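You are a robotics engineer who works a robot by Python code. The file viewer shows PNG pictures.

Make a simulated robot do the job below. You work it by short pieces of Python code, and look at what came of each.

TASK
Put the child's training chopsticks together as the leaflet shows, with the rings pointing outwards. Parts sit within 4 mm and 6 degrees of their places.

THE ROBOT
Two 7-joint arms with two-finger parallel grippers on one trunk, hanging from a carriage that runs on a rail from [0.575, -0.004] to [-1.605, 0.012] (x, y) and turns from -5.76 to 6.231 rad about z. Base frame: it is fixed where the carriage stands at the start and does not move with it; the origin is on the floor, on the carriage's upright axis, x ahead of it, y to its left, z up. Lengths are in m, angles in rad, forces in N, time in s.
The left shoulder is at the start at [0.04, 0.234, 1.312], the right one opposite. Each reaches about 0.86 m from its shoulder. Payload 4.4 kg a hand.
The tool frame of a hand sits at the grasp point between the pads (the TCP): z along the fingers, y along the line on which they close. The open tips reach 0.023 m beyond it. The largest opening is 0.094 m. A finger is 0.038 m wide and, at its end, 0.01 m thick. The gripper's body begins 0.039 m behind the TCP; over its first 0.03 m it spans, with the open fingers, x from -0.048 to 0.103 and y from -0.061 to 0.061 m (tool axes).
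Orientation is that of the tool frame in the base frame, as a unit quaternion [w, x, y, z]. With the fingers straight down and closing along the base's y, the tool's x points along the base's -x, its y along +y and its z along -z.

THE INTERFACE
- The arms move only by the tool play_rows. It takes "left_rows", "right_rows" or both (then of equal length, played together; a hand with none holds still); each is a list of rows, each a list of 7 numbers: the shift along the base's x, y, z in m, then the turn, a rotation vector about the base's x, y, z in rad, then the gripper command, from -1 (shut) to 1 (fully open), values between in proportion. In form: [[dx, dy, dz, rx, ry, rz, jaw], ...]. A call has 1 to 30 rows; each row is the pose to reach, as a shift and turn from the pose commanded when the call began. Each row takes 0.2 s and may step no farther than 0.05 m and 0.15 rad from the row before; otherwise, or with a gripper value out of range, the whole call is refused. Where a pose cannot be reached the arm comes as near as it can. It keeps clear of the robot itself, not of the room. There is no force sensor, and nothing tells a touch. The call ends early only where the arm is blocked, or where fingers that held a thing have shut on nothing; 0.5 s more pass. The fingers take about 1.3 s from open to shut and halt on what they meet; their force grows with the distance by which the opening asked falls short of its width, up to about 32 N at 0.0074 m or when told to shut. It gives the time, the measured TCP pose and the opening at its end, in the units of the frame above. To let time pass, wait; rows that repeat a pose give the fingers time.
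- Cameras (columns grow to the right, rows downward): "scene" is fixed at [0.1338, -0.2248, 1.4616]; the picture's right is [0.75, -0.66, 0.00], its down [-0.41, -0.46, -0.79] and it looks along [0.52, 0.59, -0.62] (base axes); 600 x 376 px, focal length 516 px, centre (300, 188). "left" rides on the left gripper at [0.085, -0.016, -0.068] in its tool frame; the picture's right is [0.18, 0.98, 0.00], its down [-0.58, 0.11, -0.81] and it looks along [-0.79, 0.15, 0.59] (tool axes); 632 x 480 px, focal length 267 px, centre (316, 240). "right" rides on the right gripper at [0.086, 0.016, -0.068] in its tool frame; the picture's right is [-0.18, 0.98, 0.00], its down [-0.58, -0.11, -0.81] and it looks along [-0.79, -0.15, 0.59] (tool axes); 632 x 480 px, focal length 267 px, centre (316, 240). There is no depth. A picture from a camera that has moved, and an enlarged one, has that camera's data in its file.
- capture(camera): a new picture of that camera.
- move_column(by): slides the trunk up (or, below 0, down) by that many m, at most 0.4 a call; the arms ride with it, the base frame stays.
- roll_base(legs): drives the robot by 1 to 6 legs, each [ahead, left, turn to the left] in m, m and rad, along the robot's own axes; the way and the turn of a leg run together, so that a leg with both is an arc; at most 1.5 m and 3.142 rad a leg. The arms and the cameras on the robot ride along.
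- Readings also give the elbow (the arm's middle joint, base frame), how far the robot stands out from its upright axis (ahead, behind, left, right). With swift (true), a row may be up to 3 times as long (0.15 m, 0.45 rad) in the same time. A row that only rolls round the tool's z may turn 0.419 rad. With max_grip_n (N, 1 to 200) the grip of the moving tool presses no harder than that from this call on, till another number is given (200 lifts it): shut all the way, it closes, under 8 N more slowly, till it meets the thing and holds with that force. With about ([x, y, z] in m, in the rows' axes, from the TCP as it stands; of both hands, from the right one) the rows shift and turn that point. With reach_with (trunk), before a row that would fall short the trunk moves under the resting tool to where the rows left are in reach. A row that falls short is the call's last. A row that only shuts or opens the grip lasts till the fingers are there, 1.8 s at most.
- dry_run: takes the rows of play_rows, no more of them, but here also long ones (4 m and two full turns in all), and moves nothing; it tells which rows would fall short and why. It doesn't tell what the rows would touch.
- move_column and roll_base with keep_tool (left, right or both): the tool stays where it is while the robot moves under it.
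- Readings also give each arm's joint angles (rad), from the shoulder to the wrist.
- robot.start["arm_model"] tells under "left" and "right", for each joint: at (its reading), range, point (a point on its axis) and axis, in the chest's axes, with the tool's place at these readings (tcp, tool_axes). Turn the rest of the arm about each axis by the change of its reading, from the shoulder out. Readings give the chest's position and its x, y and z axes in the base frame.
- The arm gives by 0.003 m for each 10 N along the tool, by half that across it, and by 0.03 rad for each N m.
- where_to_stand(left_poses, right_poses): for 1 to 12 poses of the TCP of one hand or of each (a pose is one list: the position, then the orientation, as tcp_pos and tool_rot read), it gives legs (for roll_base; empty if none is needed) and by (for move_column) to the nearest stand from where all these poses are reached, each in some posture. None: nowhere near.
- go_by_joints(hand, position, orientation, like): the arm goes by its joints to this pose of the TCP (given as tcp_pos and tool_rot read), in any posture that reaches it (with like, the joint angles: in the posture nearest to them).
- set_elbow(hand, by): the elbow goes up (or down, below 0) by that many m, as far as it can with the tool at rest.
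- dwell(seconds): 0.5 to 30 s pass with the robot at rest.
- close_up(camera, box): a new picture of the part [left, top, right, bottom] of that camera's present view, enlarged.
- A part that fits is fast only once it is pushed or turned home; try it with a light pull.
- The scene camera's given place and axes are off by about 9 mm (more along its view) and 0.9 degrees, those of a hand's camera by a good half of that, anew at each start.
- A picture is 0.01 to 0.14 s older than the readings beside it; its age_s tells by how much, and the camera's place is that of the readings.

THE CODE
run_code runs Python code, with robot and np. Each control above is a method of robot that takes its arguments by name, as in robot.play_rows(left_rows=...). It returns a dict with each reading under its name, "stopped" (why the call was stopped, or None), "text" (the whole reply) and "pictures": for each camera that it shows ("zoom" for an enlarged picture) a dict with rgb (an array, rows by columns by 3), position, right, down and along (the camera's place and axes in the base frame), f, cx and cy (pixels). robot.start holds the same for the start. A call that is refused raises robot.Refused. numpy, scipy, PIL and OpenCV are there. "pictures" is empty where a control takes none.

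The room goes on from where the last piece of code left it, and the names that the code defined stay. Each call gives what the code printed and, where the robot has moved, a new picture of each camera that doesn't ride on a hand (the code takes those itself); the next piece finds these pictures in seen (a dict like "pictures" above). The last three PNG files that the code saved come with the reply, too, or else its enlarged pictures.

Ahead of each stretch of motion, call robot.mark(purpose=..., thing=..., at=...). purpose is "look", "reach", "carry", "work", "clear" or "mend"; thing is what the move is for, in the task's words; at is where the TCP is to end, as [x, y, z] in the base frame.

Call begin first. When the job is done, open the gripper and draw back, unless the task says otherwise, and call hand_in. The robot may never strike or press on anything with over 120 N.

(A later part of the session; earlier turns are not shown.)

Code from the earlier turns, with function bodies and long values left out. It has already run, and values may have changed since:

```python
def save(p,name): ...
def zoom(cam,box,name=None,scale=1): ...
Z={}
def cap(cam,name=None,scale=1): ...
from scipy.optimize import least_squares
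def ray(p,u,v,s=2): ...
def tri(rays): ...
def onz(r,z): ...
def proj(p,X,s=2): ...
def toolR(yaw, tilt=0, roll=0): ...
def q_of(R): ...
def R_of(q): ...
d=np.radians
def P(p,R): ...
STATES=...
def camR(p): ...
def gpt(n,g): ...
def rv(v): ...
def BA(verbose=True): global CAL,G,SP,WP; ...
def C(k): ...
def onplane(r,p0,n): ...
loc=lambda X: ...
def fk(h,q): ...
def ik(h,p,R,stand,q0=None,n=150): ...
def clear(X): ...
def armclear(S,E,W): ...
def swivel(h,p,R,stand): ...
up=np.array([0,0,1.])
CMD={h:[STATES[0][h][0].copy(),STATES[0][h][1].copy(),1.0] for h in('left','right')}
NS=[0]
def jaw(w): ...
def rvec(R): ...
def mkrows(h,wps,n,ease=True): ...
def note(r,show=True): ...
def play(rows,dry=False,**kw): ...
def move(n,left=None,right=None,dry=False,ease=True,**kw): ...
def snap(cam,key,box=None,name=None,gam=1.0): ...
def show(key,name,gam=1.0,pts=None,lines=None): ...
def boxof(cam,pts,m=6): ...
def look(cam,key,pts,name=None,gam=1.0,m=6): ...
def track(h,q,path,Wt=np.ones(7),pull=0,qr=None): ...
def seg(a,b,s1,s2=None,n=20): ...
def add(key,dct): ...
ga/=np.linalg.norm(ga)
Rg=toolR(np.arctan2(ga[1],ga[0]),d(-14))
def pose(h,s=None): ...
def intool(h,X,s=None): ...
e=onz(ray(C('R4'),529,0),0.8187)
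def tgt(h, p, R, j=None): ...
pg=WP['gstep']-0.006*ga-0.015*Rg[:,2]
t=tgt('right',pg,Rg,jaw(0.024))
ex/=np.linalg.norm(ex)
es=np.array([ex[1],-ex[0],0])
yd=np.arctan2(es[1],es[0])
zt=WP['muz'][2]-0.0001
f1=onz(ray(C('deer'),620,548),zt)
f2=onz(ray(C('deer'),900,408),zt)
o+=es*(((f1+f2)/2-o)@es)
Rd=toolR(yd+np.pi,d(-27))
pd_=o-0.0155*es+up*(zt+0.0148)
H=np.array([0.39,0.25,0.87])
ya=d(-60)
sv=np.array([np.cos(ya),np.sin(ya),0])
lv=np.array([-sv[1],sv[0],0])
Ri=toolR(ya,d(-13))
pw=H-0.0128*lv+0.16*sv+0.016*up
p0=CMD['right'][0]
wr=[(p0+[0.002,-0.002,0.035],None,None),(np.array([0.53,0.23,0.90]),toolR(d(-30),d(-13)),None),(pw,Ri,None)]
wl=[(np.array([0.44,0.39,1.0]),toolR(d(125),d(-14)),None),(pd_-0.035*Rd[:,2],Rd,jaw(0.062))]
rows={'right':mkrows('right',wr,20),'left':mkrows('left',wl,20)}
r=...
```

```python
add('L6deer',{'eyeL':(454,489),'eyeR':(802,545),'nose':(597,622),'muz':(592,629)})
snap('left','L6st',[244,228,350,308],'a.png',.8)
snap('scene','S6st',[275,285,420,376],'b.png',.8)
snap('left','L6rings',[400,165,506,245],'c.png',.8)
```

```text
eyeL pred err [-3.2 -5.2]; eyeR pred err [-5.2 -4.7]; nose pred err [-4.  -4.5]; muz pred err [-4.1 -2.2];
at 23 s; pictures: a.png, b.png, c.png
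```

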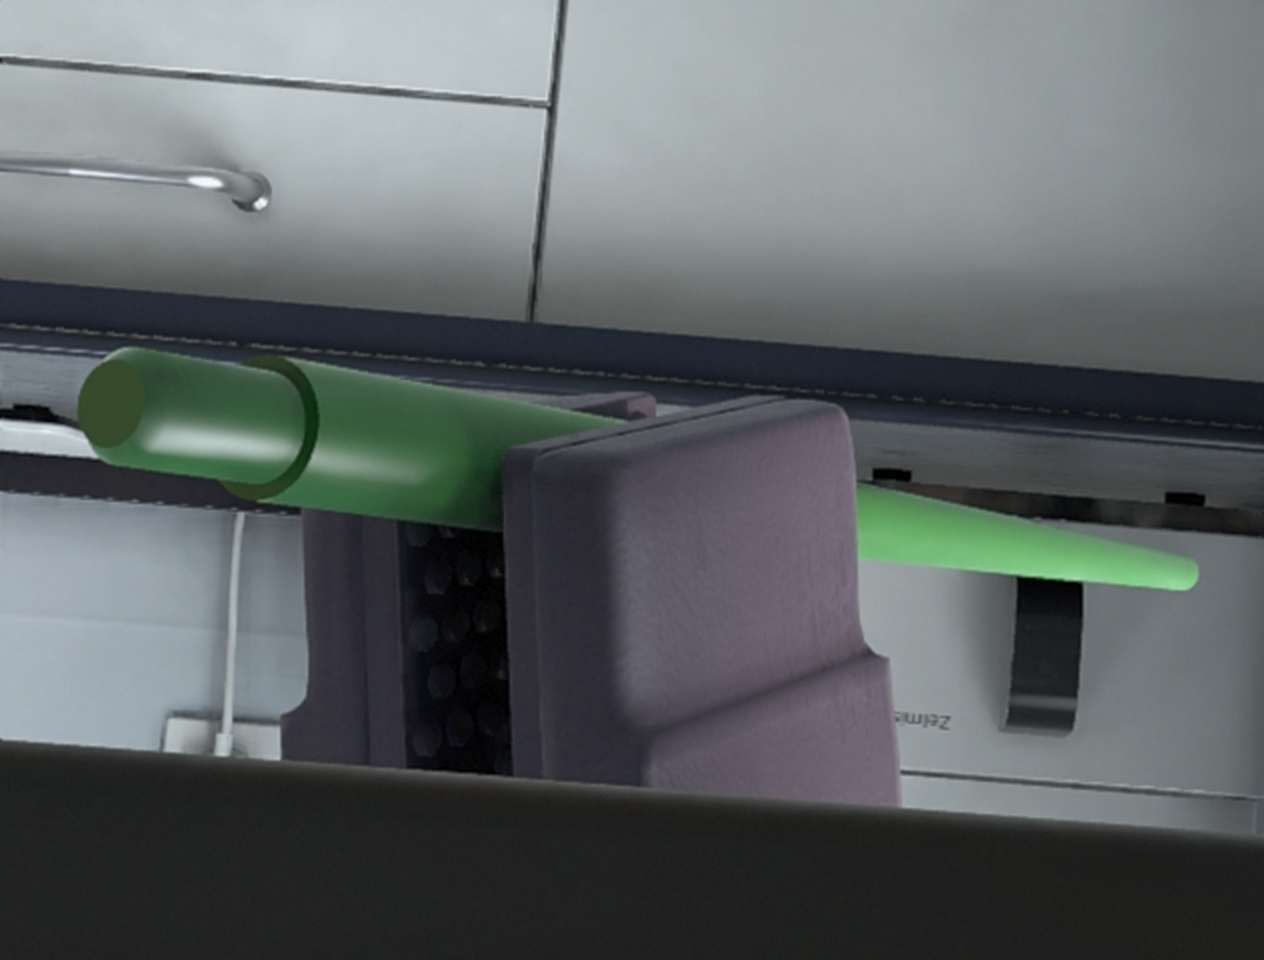

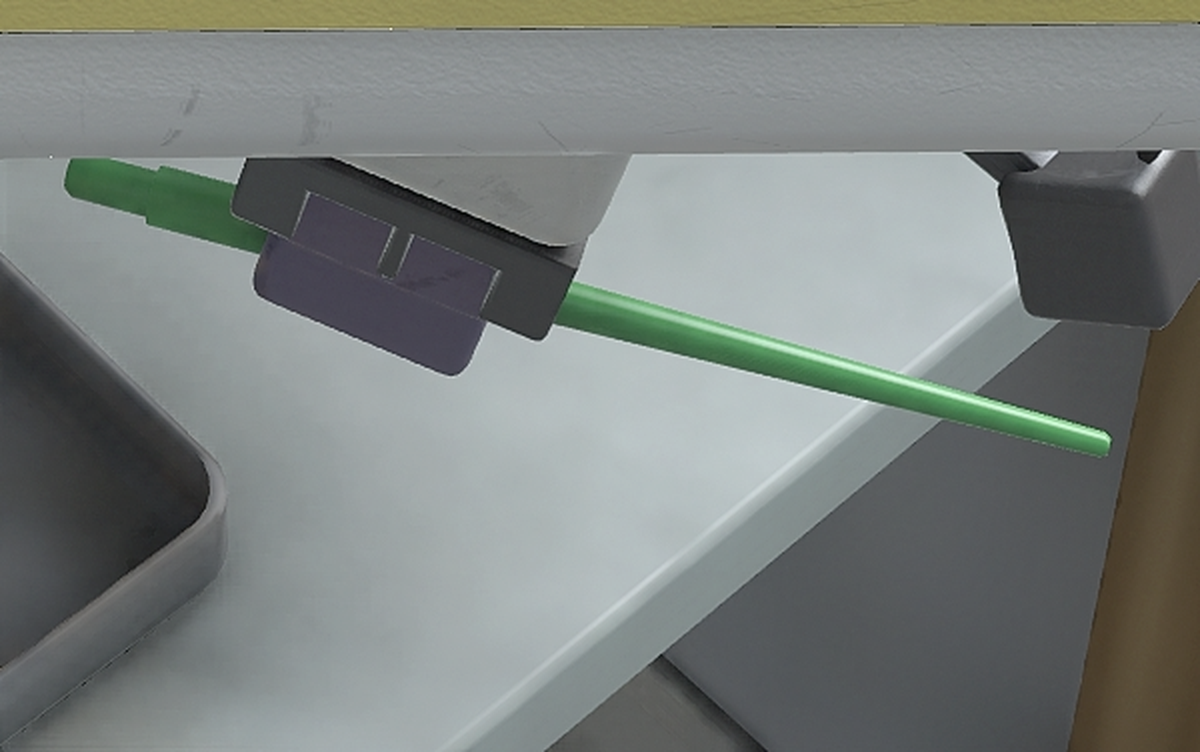

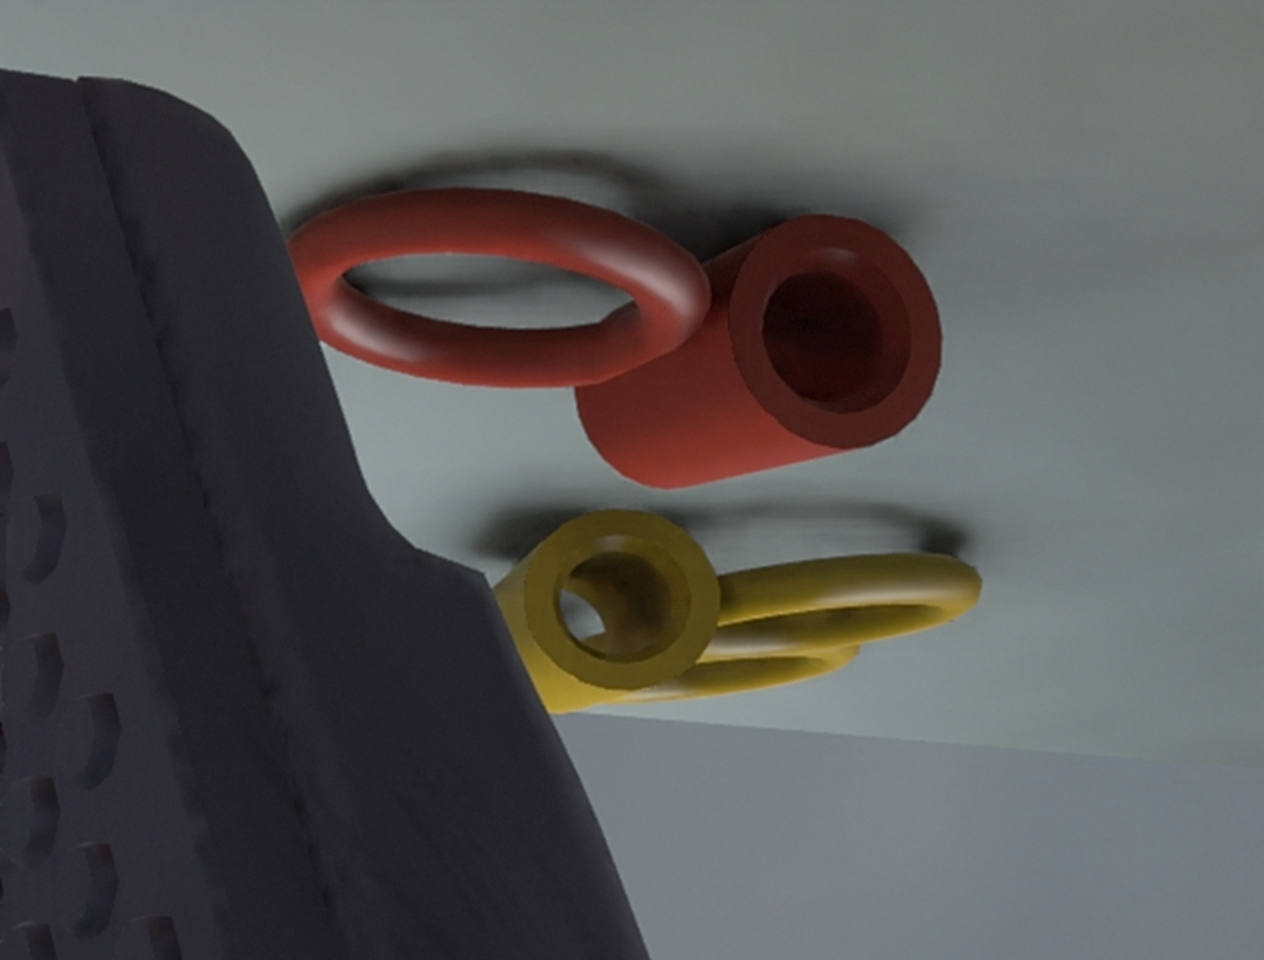

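```python
snap('right','R6red',[33,95,139,175],'a.png',.8)
snap('right','R6deer',[170,195,276,275],'b.png',.8)
snap('scene','S6peg',[275,290,375,353],'c.png',.8)
```

```text
at 23 s; pictures: a.png, b.png, c.png
```

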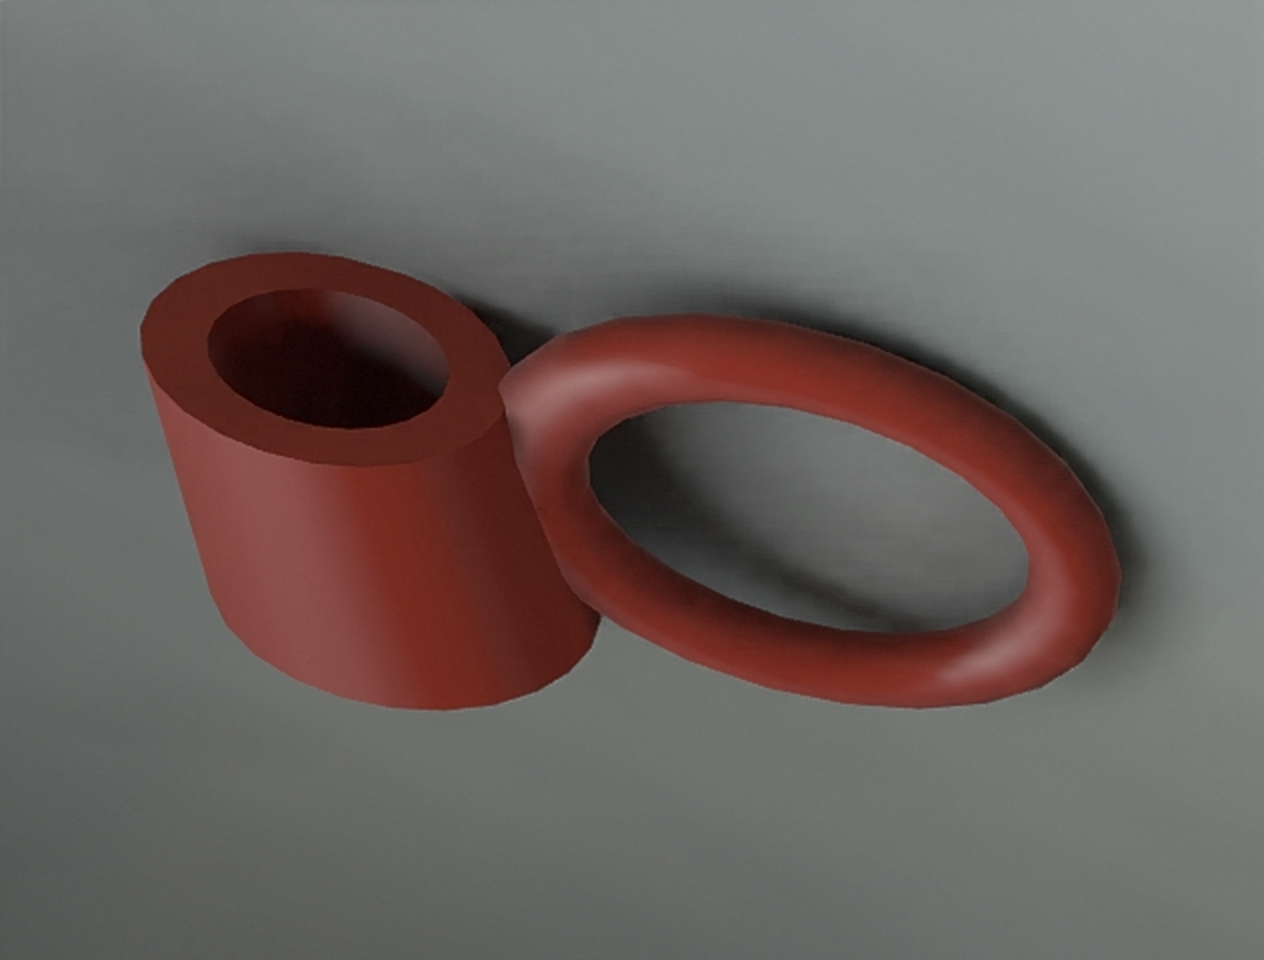

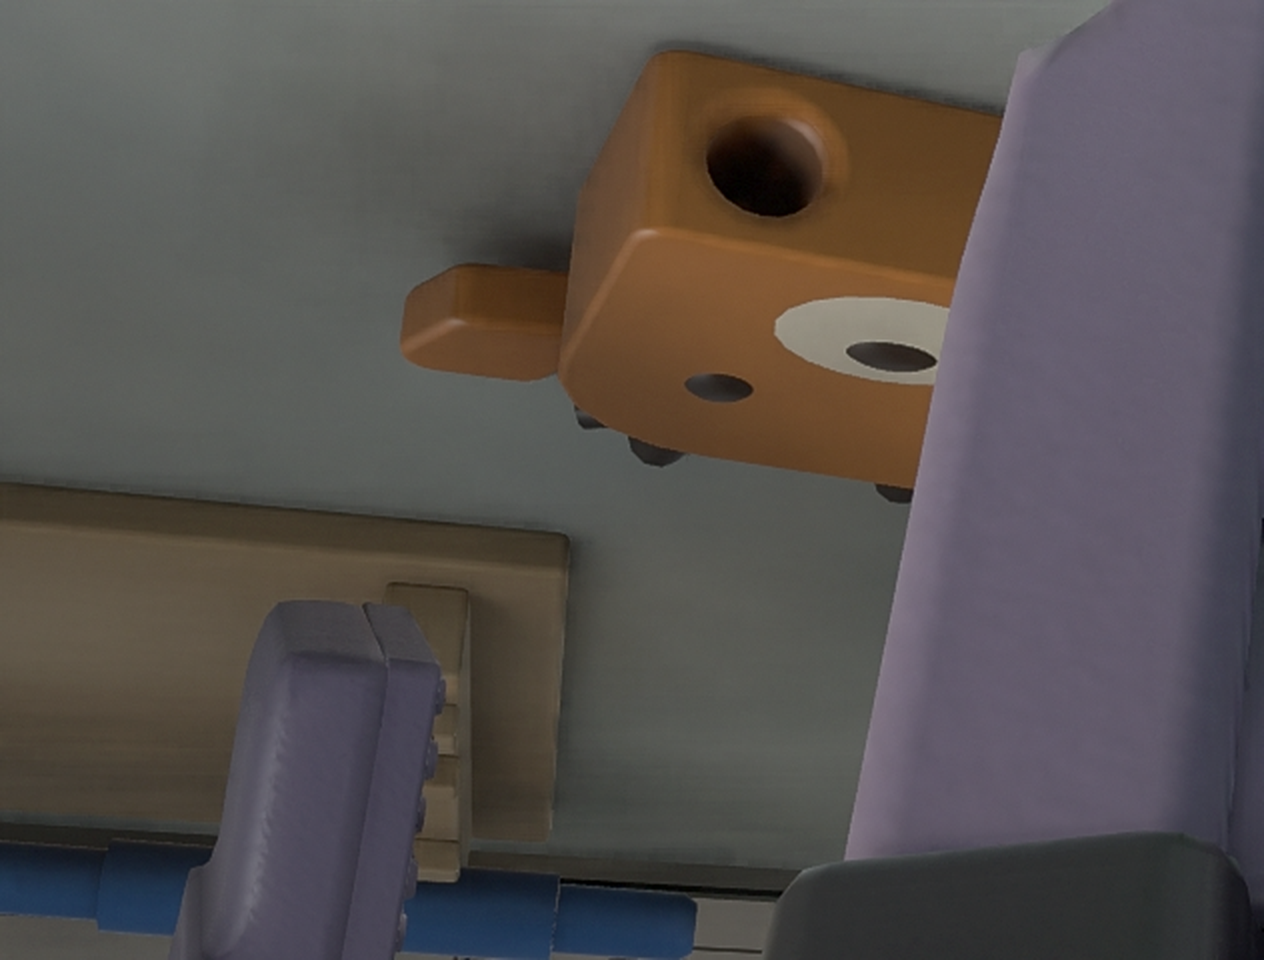

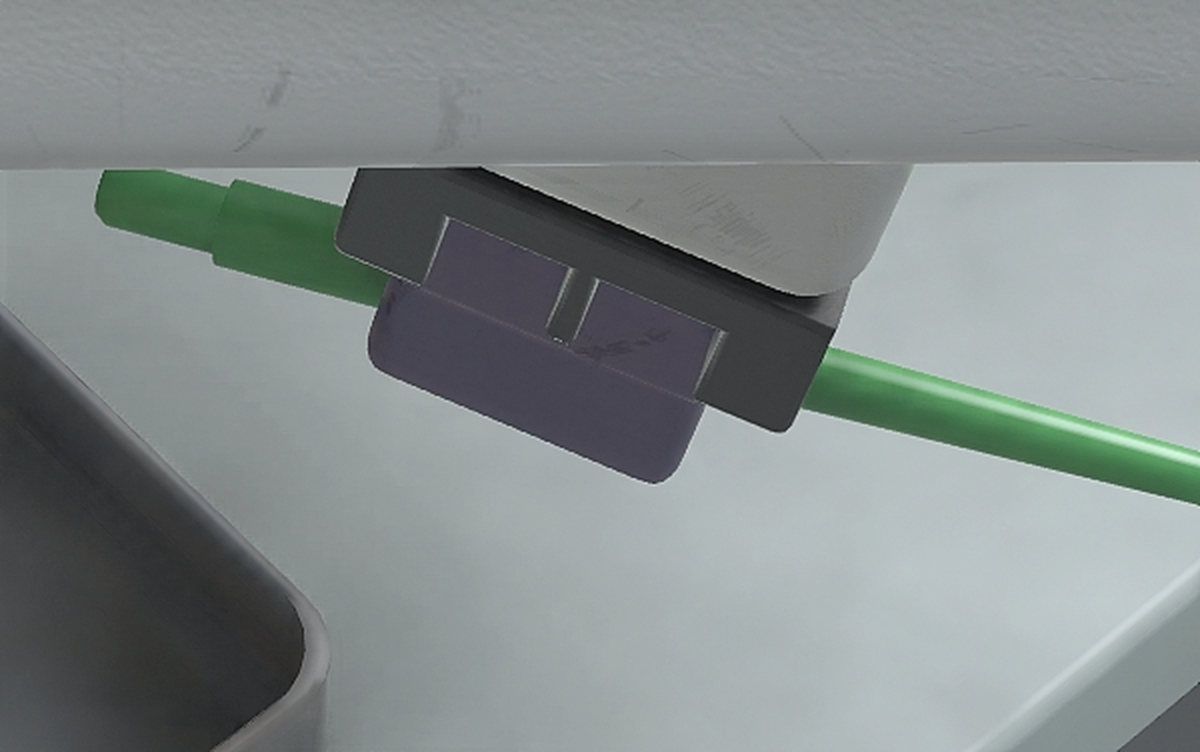

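```python
add('R6deer',{'eyeR':(719,388),'nose':(891,357),'holeR':(770,154),'bpeg':(695,924),'bsh':(556,914),'bstep':(103,886)})
add('R6red',{'rsmall':(329,359),'redring':(809,519)})
add('L6rings',{'redring':(489,291),'rbig':(836,331),'ybig':(623,599)})
add('Lrings',{'rbig':(921,478),'ybig':(451,529)})
add('L6st',{'g6peg':(111,403),'g6sh':(263,428),'g6tip':(1184,573)});add('S6peg',{'g6peg':(101,194),'g6sh':(224,222)});add('S6st',{'g6tip':(1104,444)})
import time;t0=time.time();BA();print(time.time()-t0)
def deerframe():
    global ex,es,yd,zt,o
    ex=WP['eyeR']-WP['eyeL']+WP['cornR']-WP['cornL'];ex[2]=0;ex/=np.linalg.norm(ex);es=np.array([ex[1],-ex[0],0]);yd=np.arctan2(es[1],es[0])
    zt=WP['muz'][2]-0.0001
    f1=onz(ray(C('deer'),620,548),zt);f2=onz(ray(C('deer'),900,408),zt)
    o=WP['muz'].copy();o+=es*(((f1+f2)/2-o)@es);o[2]=0
deerframe();print(np.degrees(yd),o,zt)
for n in('eyeL','eyeR','nose','muz','holeL','holeR'): print(n,loc(WP[n]))
print('bottom',loc(onplane(ray(C('R6deer'),850,83),o,es)),loc(onplane(ray(C('R1deer'),760,50),o,es)),'hole',loc(onplane(ray(C('R6deer'),770,154),o,es)))
for n in('g6peg','g6sh','g6tip'): print(n,intool('right',WP[n]))
```

```text
eyeR pred err [ 9.3 -2. ]; nose pred err [10.  -1.3]; holeR pred err [7.9 4.3]; bpeg pred err [8.6 4.7]; bsh pred err [8.2 7.1]; bstep pred err [7.4 1.3]; 
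rsmall pred err [6.5 8.2]; redring pred err [13.1  6.2]; 
redring pred err [-16.1  -4.4]; 




cost 88.0515568979444 156
[[-0.0027 -0.0002 -0.0047  0.0051 -0.0089  0.0061]
 [-0.0006  0.0015  0.0016 -0.0021 -0.0106  0.0038]
 [-0.0047  0.      0.0022 -0.0054 -0.0046  0.0031]]
[[0.001  0.0008 0.0009 0.001  0.0011 0.0008]
 [0.0003 0.0001 0.0004 0.0012 0.0011 0.0007]
 [0.0003 0.0001 0.0004 0.0009 0.001  0.0007]]
[ 0.0264  0.0217  0.0395 -0.0484  0.0184  0.0479  0.023  -0.029   0.0256  0.0471 -0.0587  0.0189  0.0596 -0.0496]
[('Lf1', 'padB-', [1.1, -5.4]), ('Rf1', 'padB-', [-2.2, 6.5]), ('SgR', 'tipF+', [-4.6, 3.3]), ('deer', 'holeR', [-0.4, 5.7])]
eyeL [0.4663 0.2638 0.8164] [0.0002 0.0002 0.0004]
eyeR [0.488  0.2606 0.8165] [0.0002 0.0002 0.0004]
nose [0.4755 0.2503 0.8171] [0.0002 0.0002 0.0004]
muz [0.4751 0.2483 0.8166] [0.0002 0.0002 0.0004]
cornL [0.4533 0.2412 0.8166] [0.0003 0.0003 0.0005]
cornR [0.4945 0.2354 0.8167] [0.0003 0.0003 0.0005]
gpeg [0.4825 0.3528 0.8206] [0.0003 0.0003 0.0005]
bpeg [0.4828 0.4013 0.8206] [0.0003 0.0003 0.0005]
gsh [0.4981 0.3529 0.8212] [0.0003 0.0003 0.0005]
bsh [0.4984 0.4014 0.8204] [0.0003 0.0003 0.0005]
gstep [0.546  0.3526 0.8197] [0.0003 0.0003 0.0005]
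bstep [0.5465 0.4006 0.8197] [0.0003 0.0003 0.0005]
btip [0.6622 0.3996 0.8166] [0.0007 0.0005 0.0008]
gtip [0.6632 0.3535 0.8155] [0.0017 0.0022 0.0025]
redring [0.5701 0.1789 0.8039] [0.0002 0.0003 0.0004]
yring1 [0.6241 0.1197 0.8046] [0.0006 0.0005 0.0009]
yring2 [0.627  0.0978 0.8039] [0.0007 0.0005 0.001 ]
rsmall [0.5859 0.17   0.8066] [0.0004 0.0005 0.0006]
ysmall [0.6074 0.1108 0.8074] [0.0006 0.0005 0.0009]
board [0.642  0.3357 0.7995] [0.0017 0.0022 0.0026]
board2 [0.5003 0.3328 0.8047] [0.0003 0.0003 0.0005]
leafBL [0.4006 0.4407 0.8054] [0.0005 0.0008 0.0007]
tablecorner [0.8285 0.0609 0.798 ] [0.0014 0.0009 0.0014]
leafBR [0.8215 0.4387 0.8046] [0.0013 0.001  0.0012]
holeL [0.4608 0.2391 0.8094] [0.0003 0.0006 0.0007]
holeR [0.4864 0.2366 0.8082] [0.0002 0.0004 0.0005]
rbig [0.5885 0.1858 0.8075] [0.0004 0.0006 0.0005]
ybig [0.6059 0.1267 0.8074] [0.0005 0.0007 0.0006]
g6peg [0.4283 0.1577 0.8694] [0.0003 0.0005 0.0005]
g6sh [0.4365 0.1446 0.8694] [0.0003 0.0005 0.0005]
g6tip [0.519  0.003  0.8682] [0.0004 0.0005 0.0006]
10.333175420761108
-98.08604996507951 [0.4736 0.2377 0.    ] 0.8164676096552528
eyeL [-10.9 -24.8 816.4]
eyeR [ 11.1 -24.8 816.5]
nose [  0.1 -12.8 817.1]
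muz [ -0.  -10.7 816.6]
holeL [-12.9   0.3 809.4]
holeR [ 12.8  -0.7 808.2]
bottom [  7.4  -0.  801. ] [ -1.1  -0.  800.5] hole [ 12.9  -0.  808.6]
g6peg [-0.0549  0.0002  0.0304]
g6sh [-0.04   -0.0003  0.0269]
g6tip [ 0.12   -0.0004 -0.0089]
at 23 s; pictures: none, as the robot has not moved
```

```python
Rd=toolR(yd+np.pi,d(-27));pd_=o-0.0155*es+up*0.8315
t=tgt('left',pd_,Rd,jaw(0.056))
rows=mkrows('left',[t],5);rows=np.vstack([rows,rows[-1],np.r_[rows[-1][:6],-1]])
robot.mark(purpose='reach',thing='deer topper',at=pd_.tolist())
r=play({'left':rows})
snap('left','L7',None,'a.png',.8)
snap('left','L7deer',[250,120,390,226],'b.png',.8)
snap('right','R7deer',[170,195,276,275],'c.png',.8)
```

```text
state 7 t 25.5 stopped None chest [0.2536, -0.0024, 1.4115]
  left [0.476  0.2538 0.8309] err mm [-0.6 -0.6  0.2] mrad [ 0.4 -6.1  2.6] open 0.0427 elbow [0.1856, 0.3742, 1.0997] q [0.543, 0.253, -1.318, 1.29, 1.119, -1.257, -1.655]
  right [0.4593 0.1056 0.8863] err mm [0.4 0.6 0.3] mrad [0.  2.1 2.1] open 0.0091 elbow [0.6911, -0.164, 1.1225] q [0.421, 0.644, -1.569, 2.047, 0.368, -1.197, 0.267]
at 26 s; pictures: scene, a.png, b.png, c.png
```

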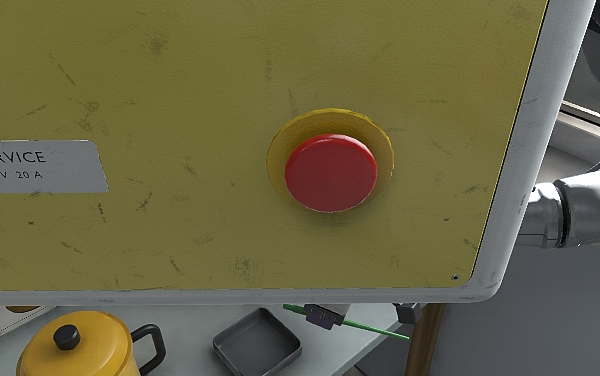

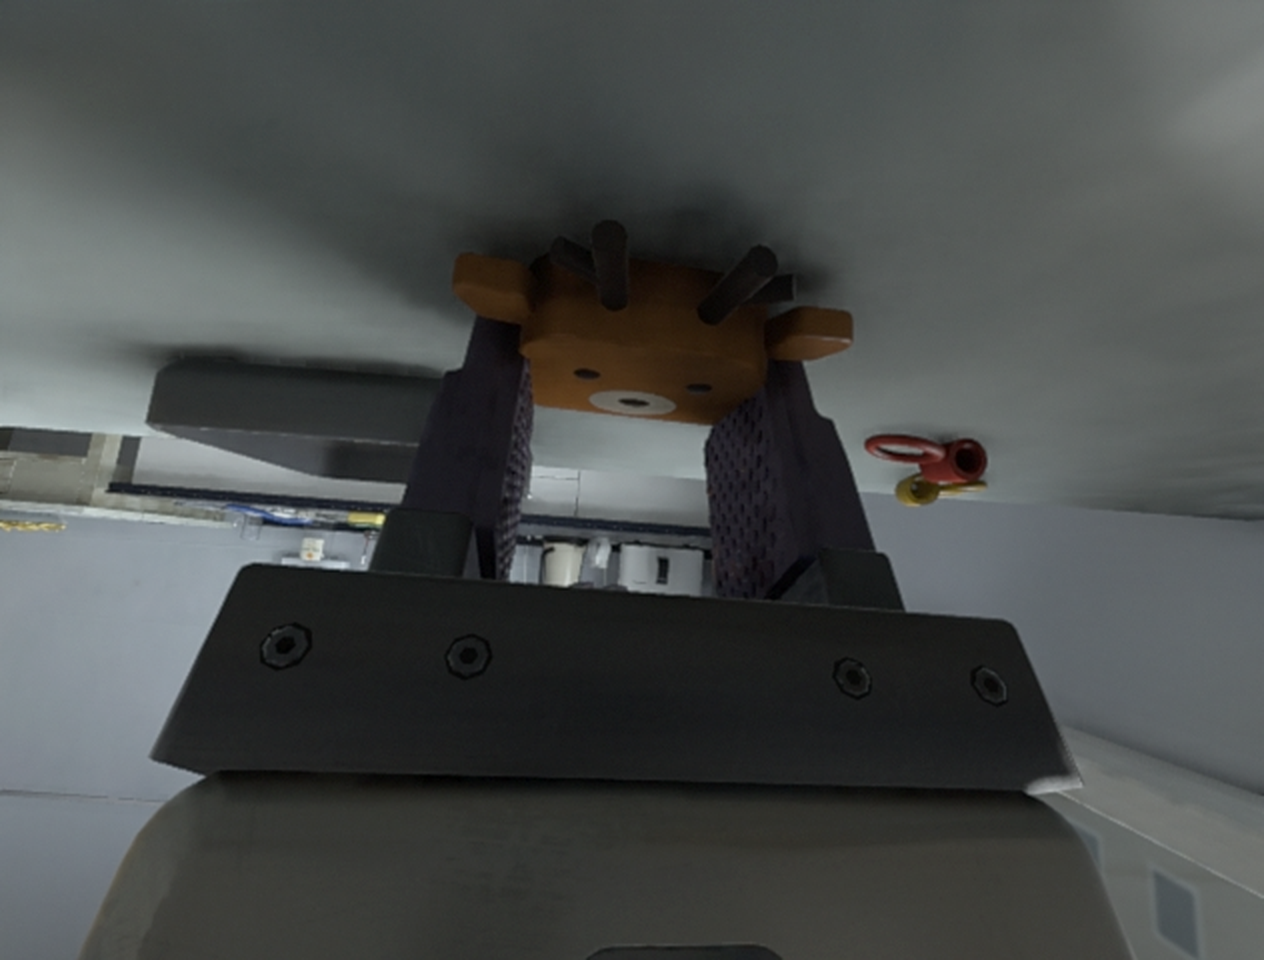

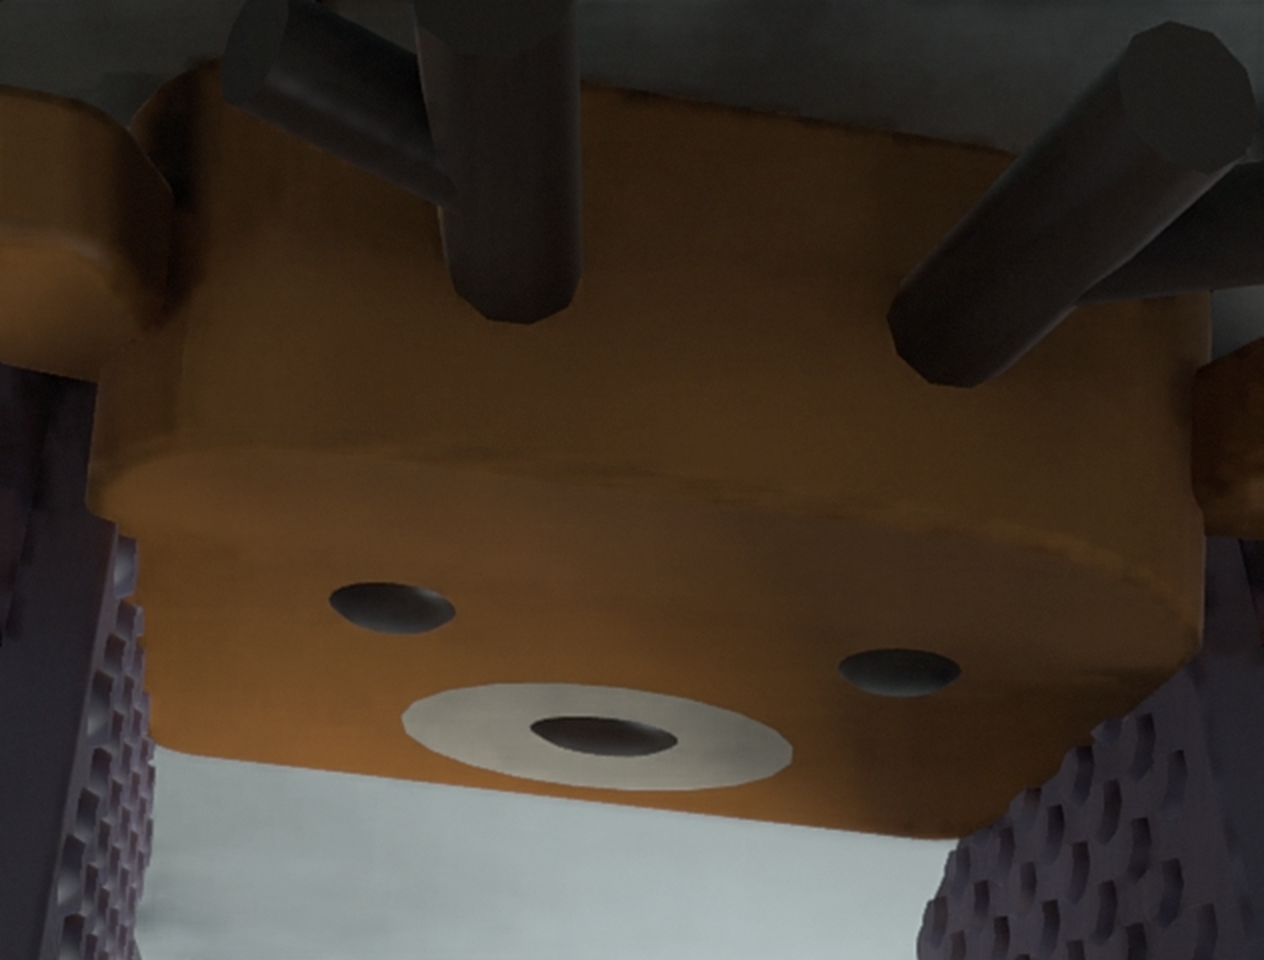

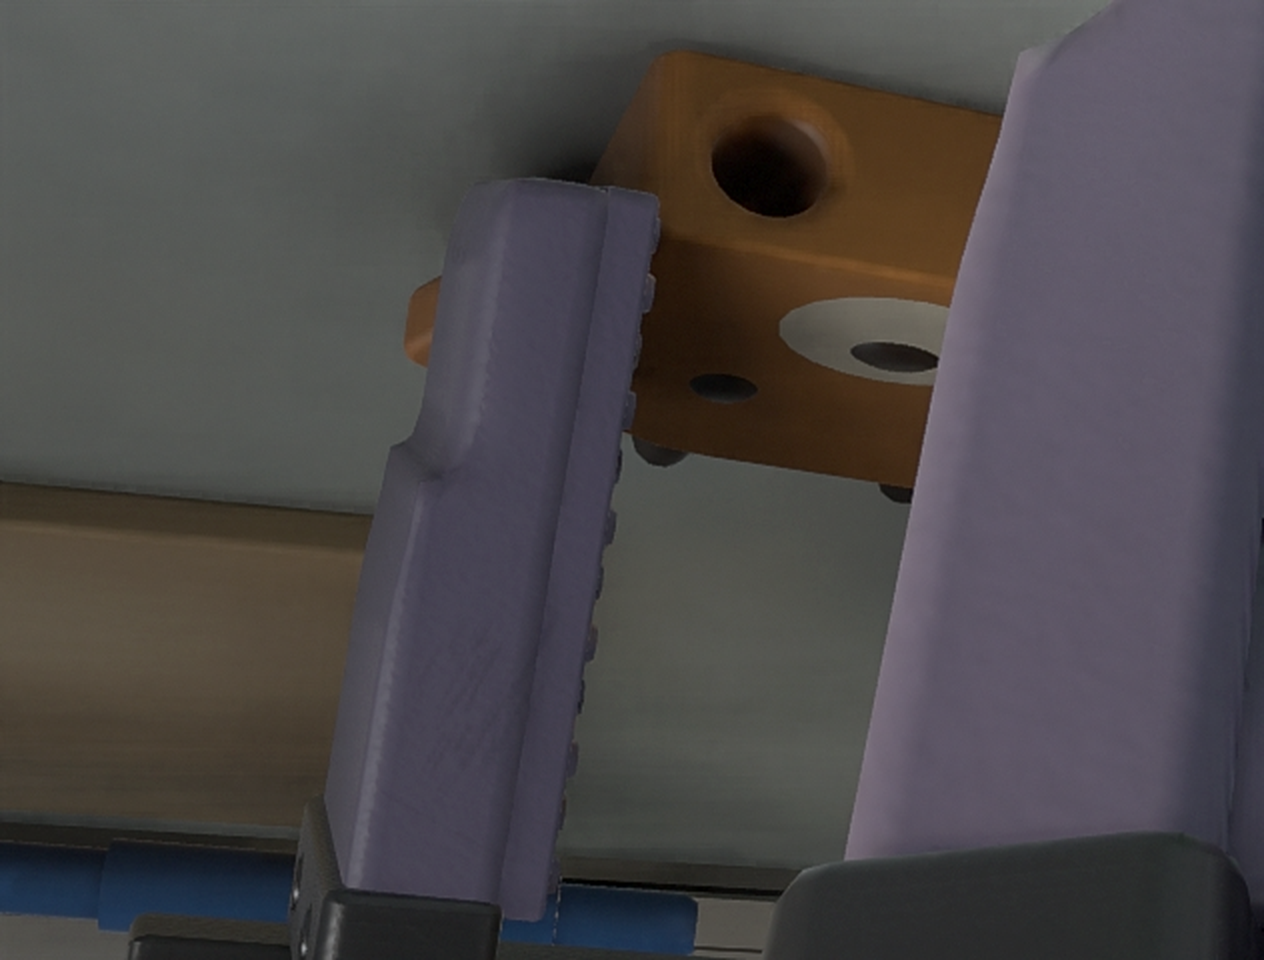

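```python
DP={'eyeL':[-24.8,-11,7.85],'eyeR':[-24.8,11,7.85],'nose':[-12.8,0,8.5],'muz':[-10.7,0,8.0],'holeL':[0,-12.85,0],'holeR':[0,12.85,0]}
DP={k:np.array(v)/1000 for k,v in DP.items()}
def fitdeer(key,ob,prior):
    tp,tR=pose('left',Z[key]['st']);c=C(key)
    def res(x):
        p=prior[0]+x[:3];R=rv(x[3:])@prior[1]
        return np.r_[np.concatenate([(proj(c,tp+tR@(p+R@DP[n]))-uv)/2 for n,uv in ob.items()]),x[:3]/.0007,x[3:]/.003]
    s=least_squares(res,np.zeros(6),x_scale=1e-3);print('deer fit',s.x,np.round(s.fun[:2*len(ob)]*2,1))
    return prior[0]+s.x[:3],rv(s.x[3:])@prior[1]
tp,tR=pose('left')
DT=(tR.T@(o+up*.8086-0.0003*ex-tp),tR.T@np.stack([es,ex,up],1));print(DT)
DT=fitdeer('L7deer',{'eyeL':(392,608),'eyeR':(900,672),'nose':(604,737),'muz':(597,737)},DT);print(DT)
def frame(s,h):
    s=np.array(s)/np.linalg.norm(s);l=np.cross(h,s);l/=np.linalg.norm(l);return np.stack([s,l,np.cross(s,l)],1)
gp=np.array([-0.0554,0,0.0306]);gt=np.array([0.120,0,-0.0089])
ST=(gp,frame(gt-gp,[0,0,-1]))   # origin: peg end
def toolfor(T,p,R):
    Rt=R@T[1].T;return np.array(p)-Rt@T[0],Rt
RH=np.stack([sv,lv,up],1)
pl,Rl=toolfor(DT,H,RH);pr_,Rr=toolfor(ST,H+RH@[0.045,-0.01285,0],RH)
wl=[(CMD['left'][0]+[-0.008,0.003,0.035],None,None),(pl+[.0005,.0005,-.0005],Rl,None)]
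rows={'left':mkrows('left',wl,14)};rr=mkrows('right',[tgt('right',pr_,Rr)],8)
rows['right']=np.vstack([[0,0,0,0,0,0,-1]]*6+[rr])
# test also the seated pose
t2=mkrows('right',[tgt('right',*toolfor(ST,H+RH@[-0.022,-0.01285,0],RH))],1)
print(np.abs(np.diff(rows['left'],axis=0)).max(0))
r=play({'left':np.vstack([rows['left'],rows['left'][-1]]),'right':np.vstack([rows['right'],t2])},dry=True)
```

```text
(array([-0.0044, -0.0006,  0.0273]), array([[-0.89  ,  0.0016, -0.4559],
       [-0.0013,  1.    ,  0.0061],
       [ 0.4559,  0.006 , -0.89  ]]))
deer fit [0.0002 0.0004 0.0003 0.0004 0.0008 0.0005] [-0.4 -0.7 -0.3 -0.5 -0.2 -0.6  0.7  2.1]
(array([-0.0041, -0.0001,  0.0276]), array([[-0.8897,  0.0011, -0.4566],
       [-0.002 ,  1.    ,  0.0062],
       [ 0.4566,  0.0064, -0.8897]]))
[0.0095 0.0012 0.0155 0.0002 0.0008 0.09   0.    ]
dry: every row is in reach
at 26 s; pictures: scene
```

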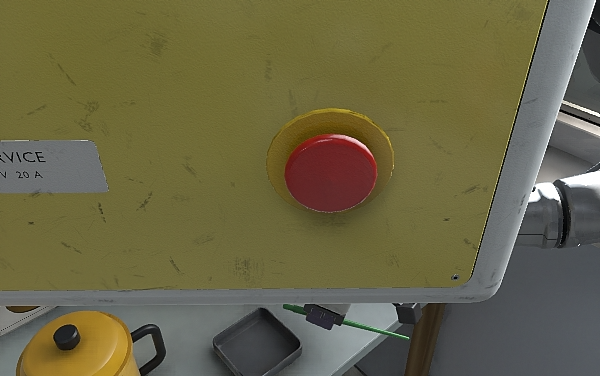

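```python
robot.mark(purpose='carry',thing='deer topper',at=pl.tolist())
r=play(rows)
snap('left','L8',None,'a.png',.8)
snap('left','L8deer',[250,160,390,266],'b.png',.8)
snap('right','R8deer',[200,170,340,276],'c.png',.8)
for s_ in(0.066,0.06,0.055,0.05):
    print(s_);r=move(1,right=[(H+RH@[s_,-0.025,0.017],toolR(ya,0,d(10)),None)],dry=True)
```

```text
state 8 t 28.8 stopped None chest [0.2536, -0.0024, 1.4112]
  left [0.3823 0.2647 0.8931] err mm [-0.   0.1  0.9] mrad [-4.4 -2.4 -1.3] open 0.0427 elbow [0.0304, 0.3885, 1.1049] q [0.295, 0.611, -1.134, 1.868, 0.895, -1.121, -0.916]
  right [0.4333 0.1527 0.8887] err mm [1.9 1.3 1.3] mrad [-0.3 -1.8  3.7] open 0.0091 elbow [0.6737, -0.1135, 1.1034] q [0.461, 0.501, -1.566, 1.969, 0.401, -1.271, 0.284]
0.066
dry: every row is in reach
0.06
dry: every row is in reach
0.055
dry: every row is in reach
0.05
dry: every row is in reach
at 29 s; pictures: scene, a.png, b.png, c.png
```

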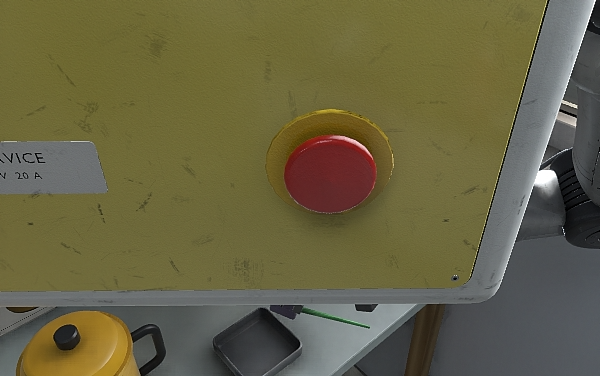

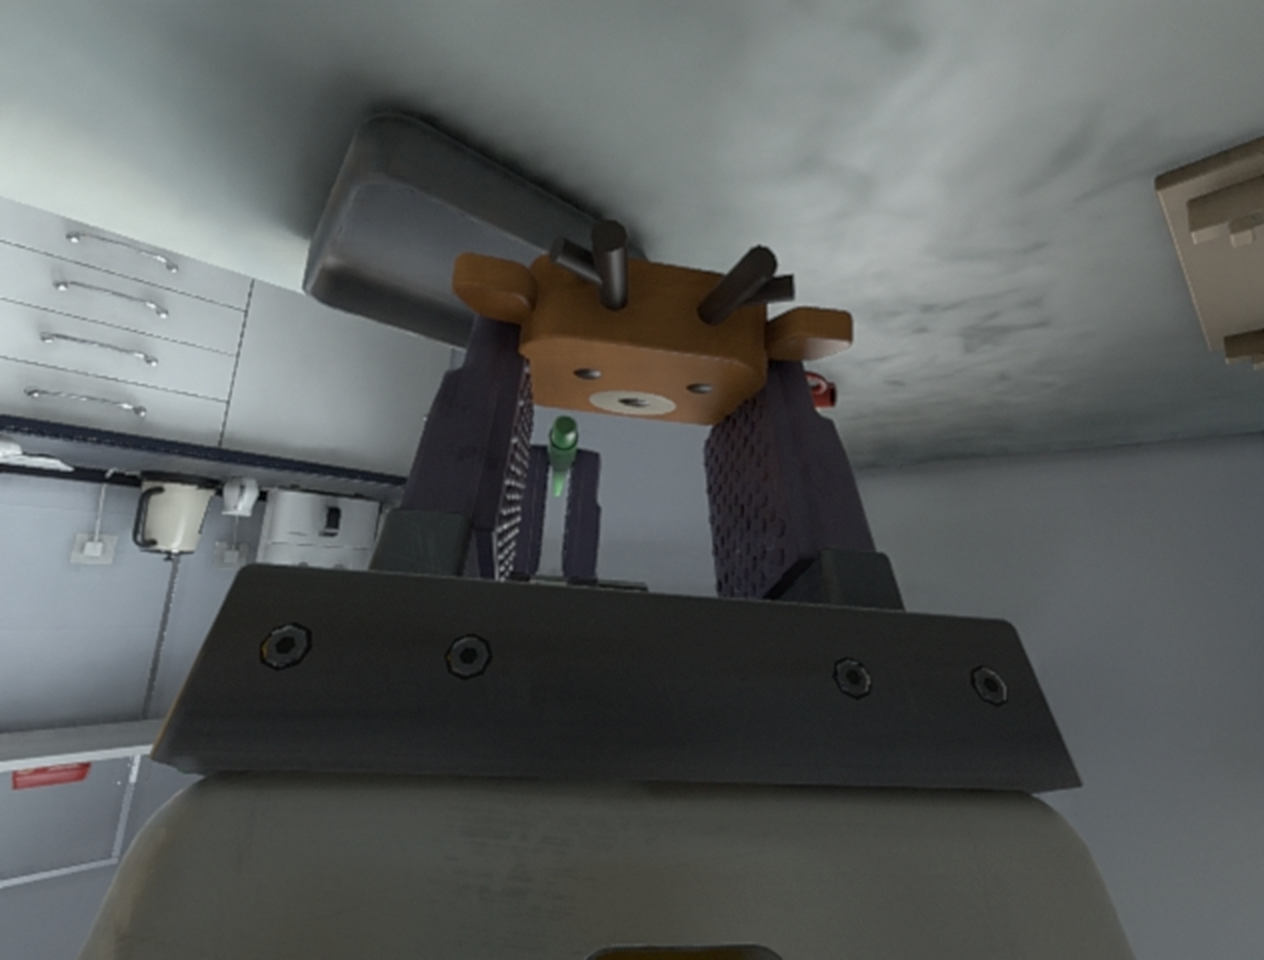

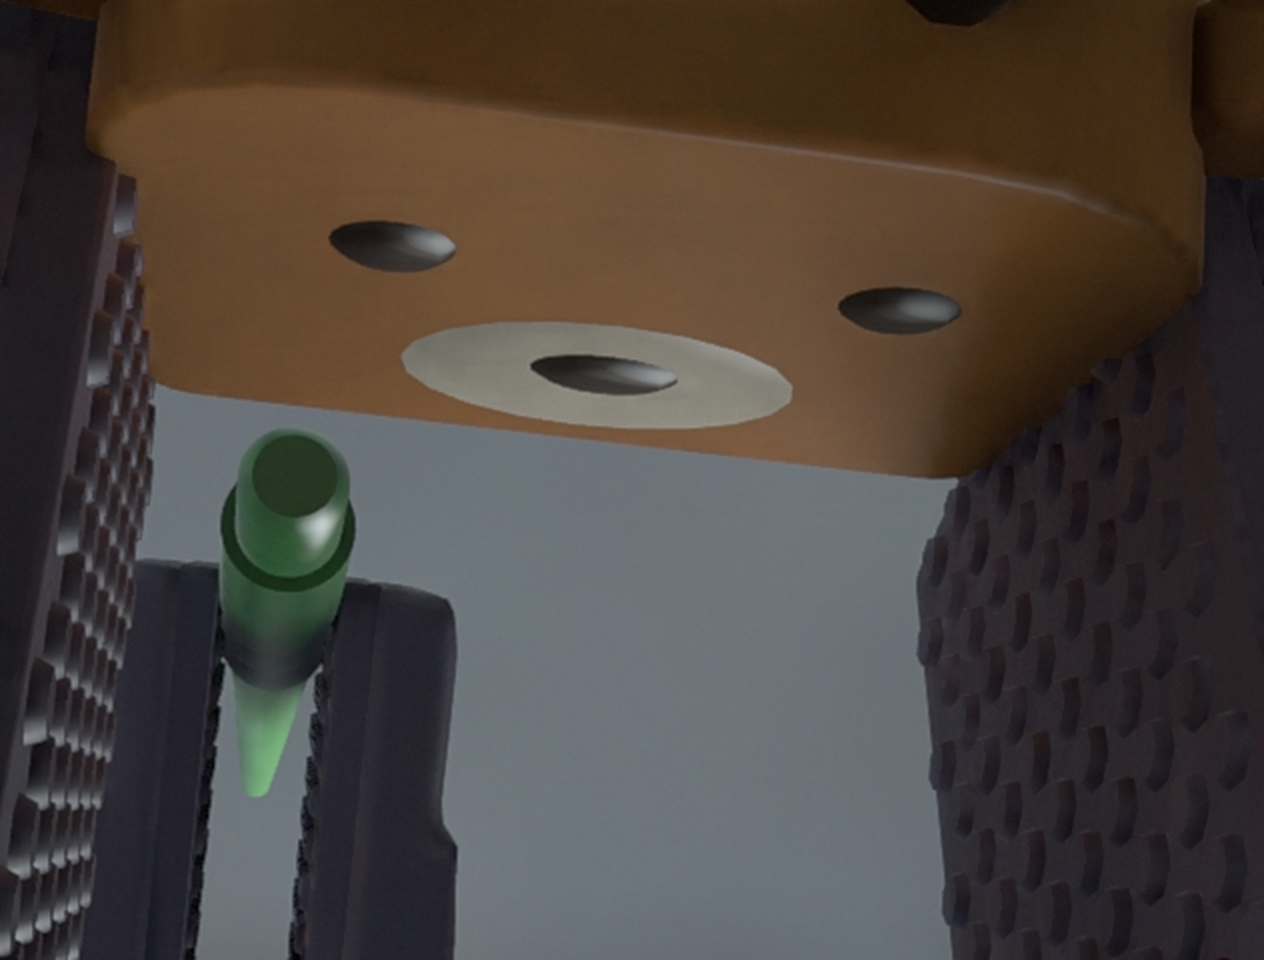

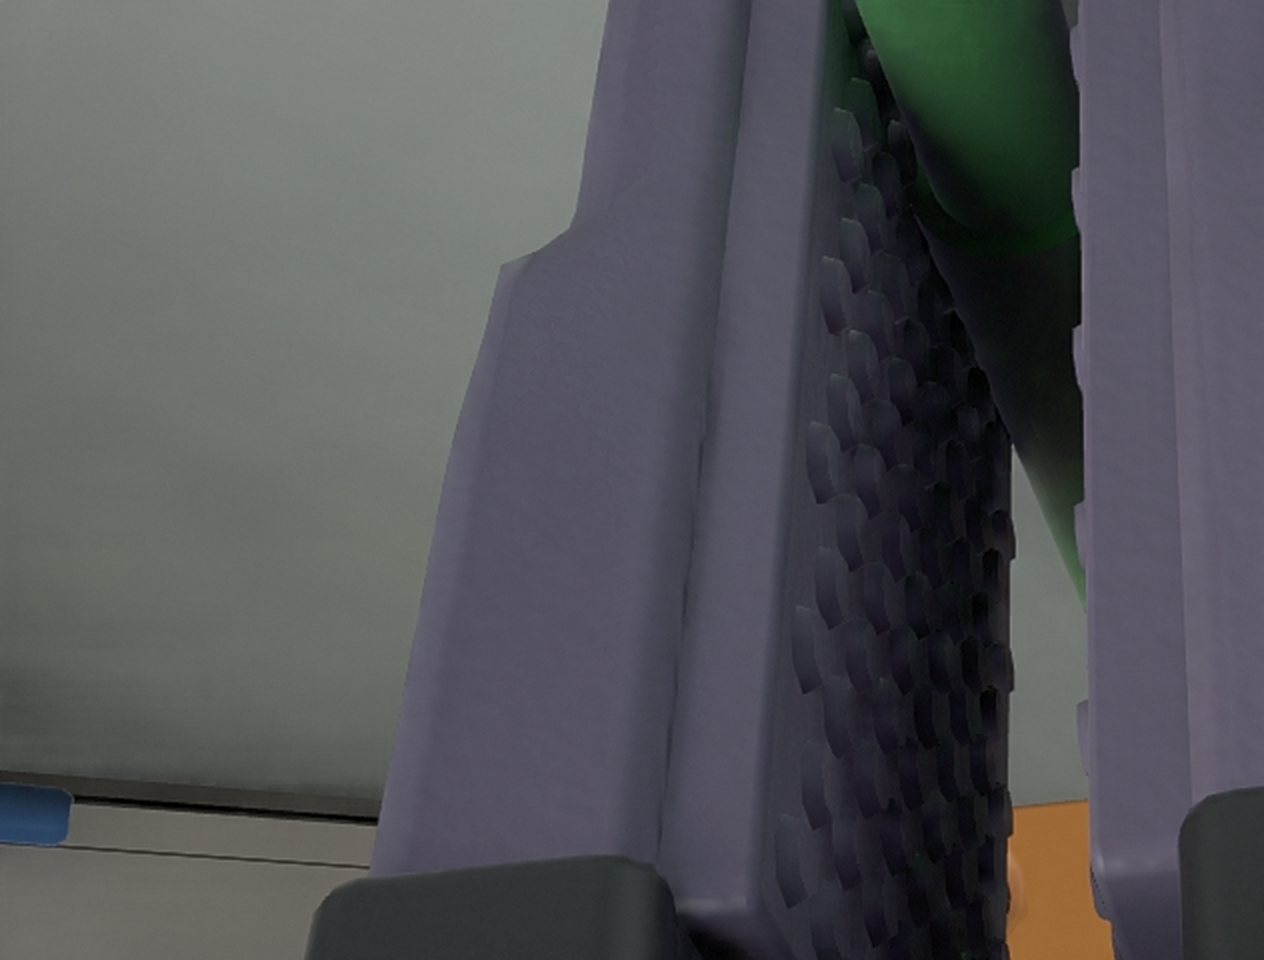

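```python
def deerW(s=None):
    tp,tR=pose('left',s);return tp+tR@DT[0],tR@DT[1]
def inD(X,s=None):
    p,R=deerW(s);return (np.array(X)-p)@R
def objW(T,s=None):
    tp,tR=pose('right',s);return tp+tR@T[0],tR@T[1]
def seeD(key,u,v,s_):
    p,R=deerW(Z[key]['st']);return inD(onplane(ray(C(key),u,v),p+s_*R[:,0],R[:,0]),Z[key]['st'])
p,R=objW(ST)
for a,(u,v) in((0,(294,474)),(0.0156,(288,526)),(0.1798,(256,785))):
    k=inD(p+a*R[:,0]);print('kin',k*1000,'cam',seeD('L8deer',u,v,k[0])*1000)
```

```text
kin [ 45.3858 -11.8364   0.1719] cam [ 45.3858 -13.5785  -0.1208]
kin [ 60.9857 -11.7918   0.1276] cam [ 60.9857 -13.5286  -0.0146]
kin [225.1843 -11.3215  -0.3395] cam [225.1843 -13.2774  -0.4077]
at 29 s; pictures: none, as the robot has not moved
```

```python
def dmove(h,v,n,rot=None,j=None,hold=0,**kw):
    p,R=deerW();Rn=CMD[h][1] if rot is None else rv(R@np.array(rot))@CMD[h][1]
    rows=mkrows(h,[(CMD[h][0]+R@np.array(v)/1000,Rn,j)],n)
    if hold: rows=np.vstack([rows]+[rows[-1]]*hold)
    return play({h:rows},**kw)
def at(h,v): return (CMD[h][0]+deerW()[1]@np.array(v)/1000).tolist()
v=[-43.4,0.8,0.1]
robot.mark(purpose='carry',thing='green chopstick',at=at('right',v))
r=dmove('right',v,6)
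snap('left','L9deer',[250,160,390,266],'b.png',.8)
p,R=objW(ST);print(inD(p)*1000,inD(p+.18*R[:,0])*1000)
```

```text
state 9 t 30.2 stopped None chest [0.2535, -0.0023, 1.4112]
  left [0.3821 0.2647 0.893 ] err mm [-0.2  0.1  0.8] mrad [-3.4 -0.7 -1.5] open 0.0427 elbow [0.0298, 0.3898, 1.1041] q [0.295, 0.611, -1.136, 1.868, 0.895, -1.121, -0.918]
  right [0.4107 0.1903 0.8883] err mm [0.3 0.9 1. ] mrad [-0.3 -1.8  3.7] open 0.0091 elbow [0.6505, -0.0782, 1.0941] q [0.476, 0.386, -1.548, 1.88, 0.424, -1.3, 0.278]
[  1.664  -12.4665   0.1098] [181.663  -11.9098  -0.0989]
at 30 s; pictures: scene, b.png
```

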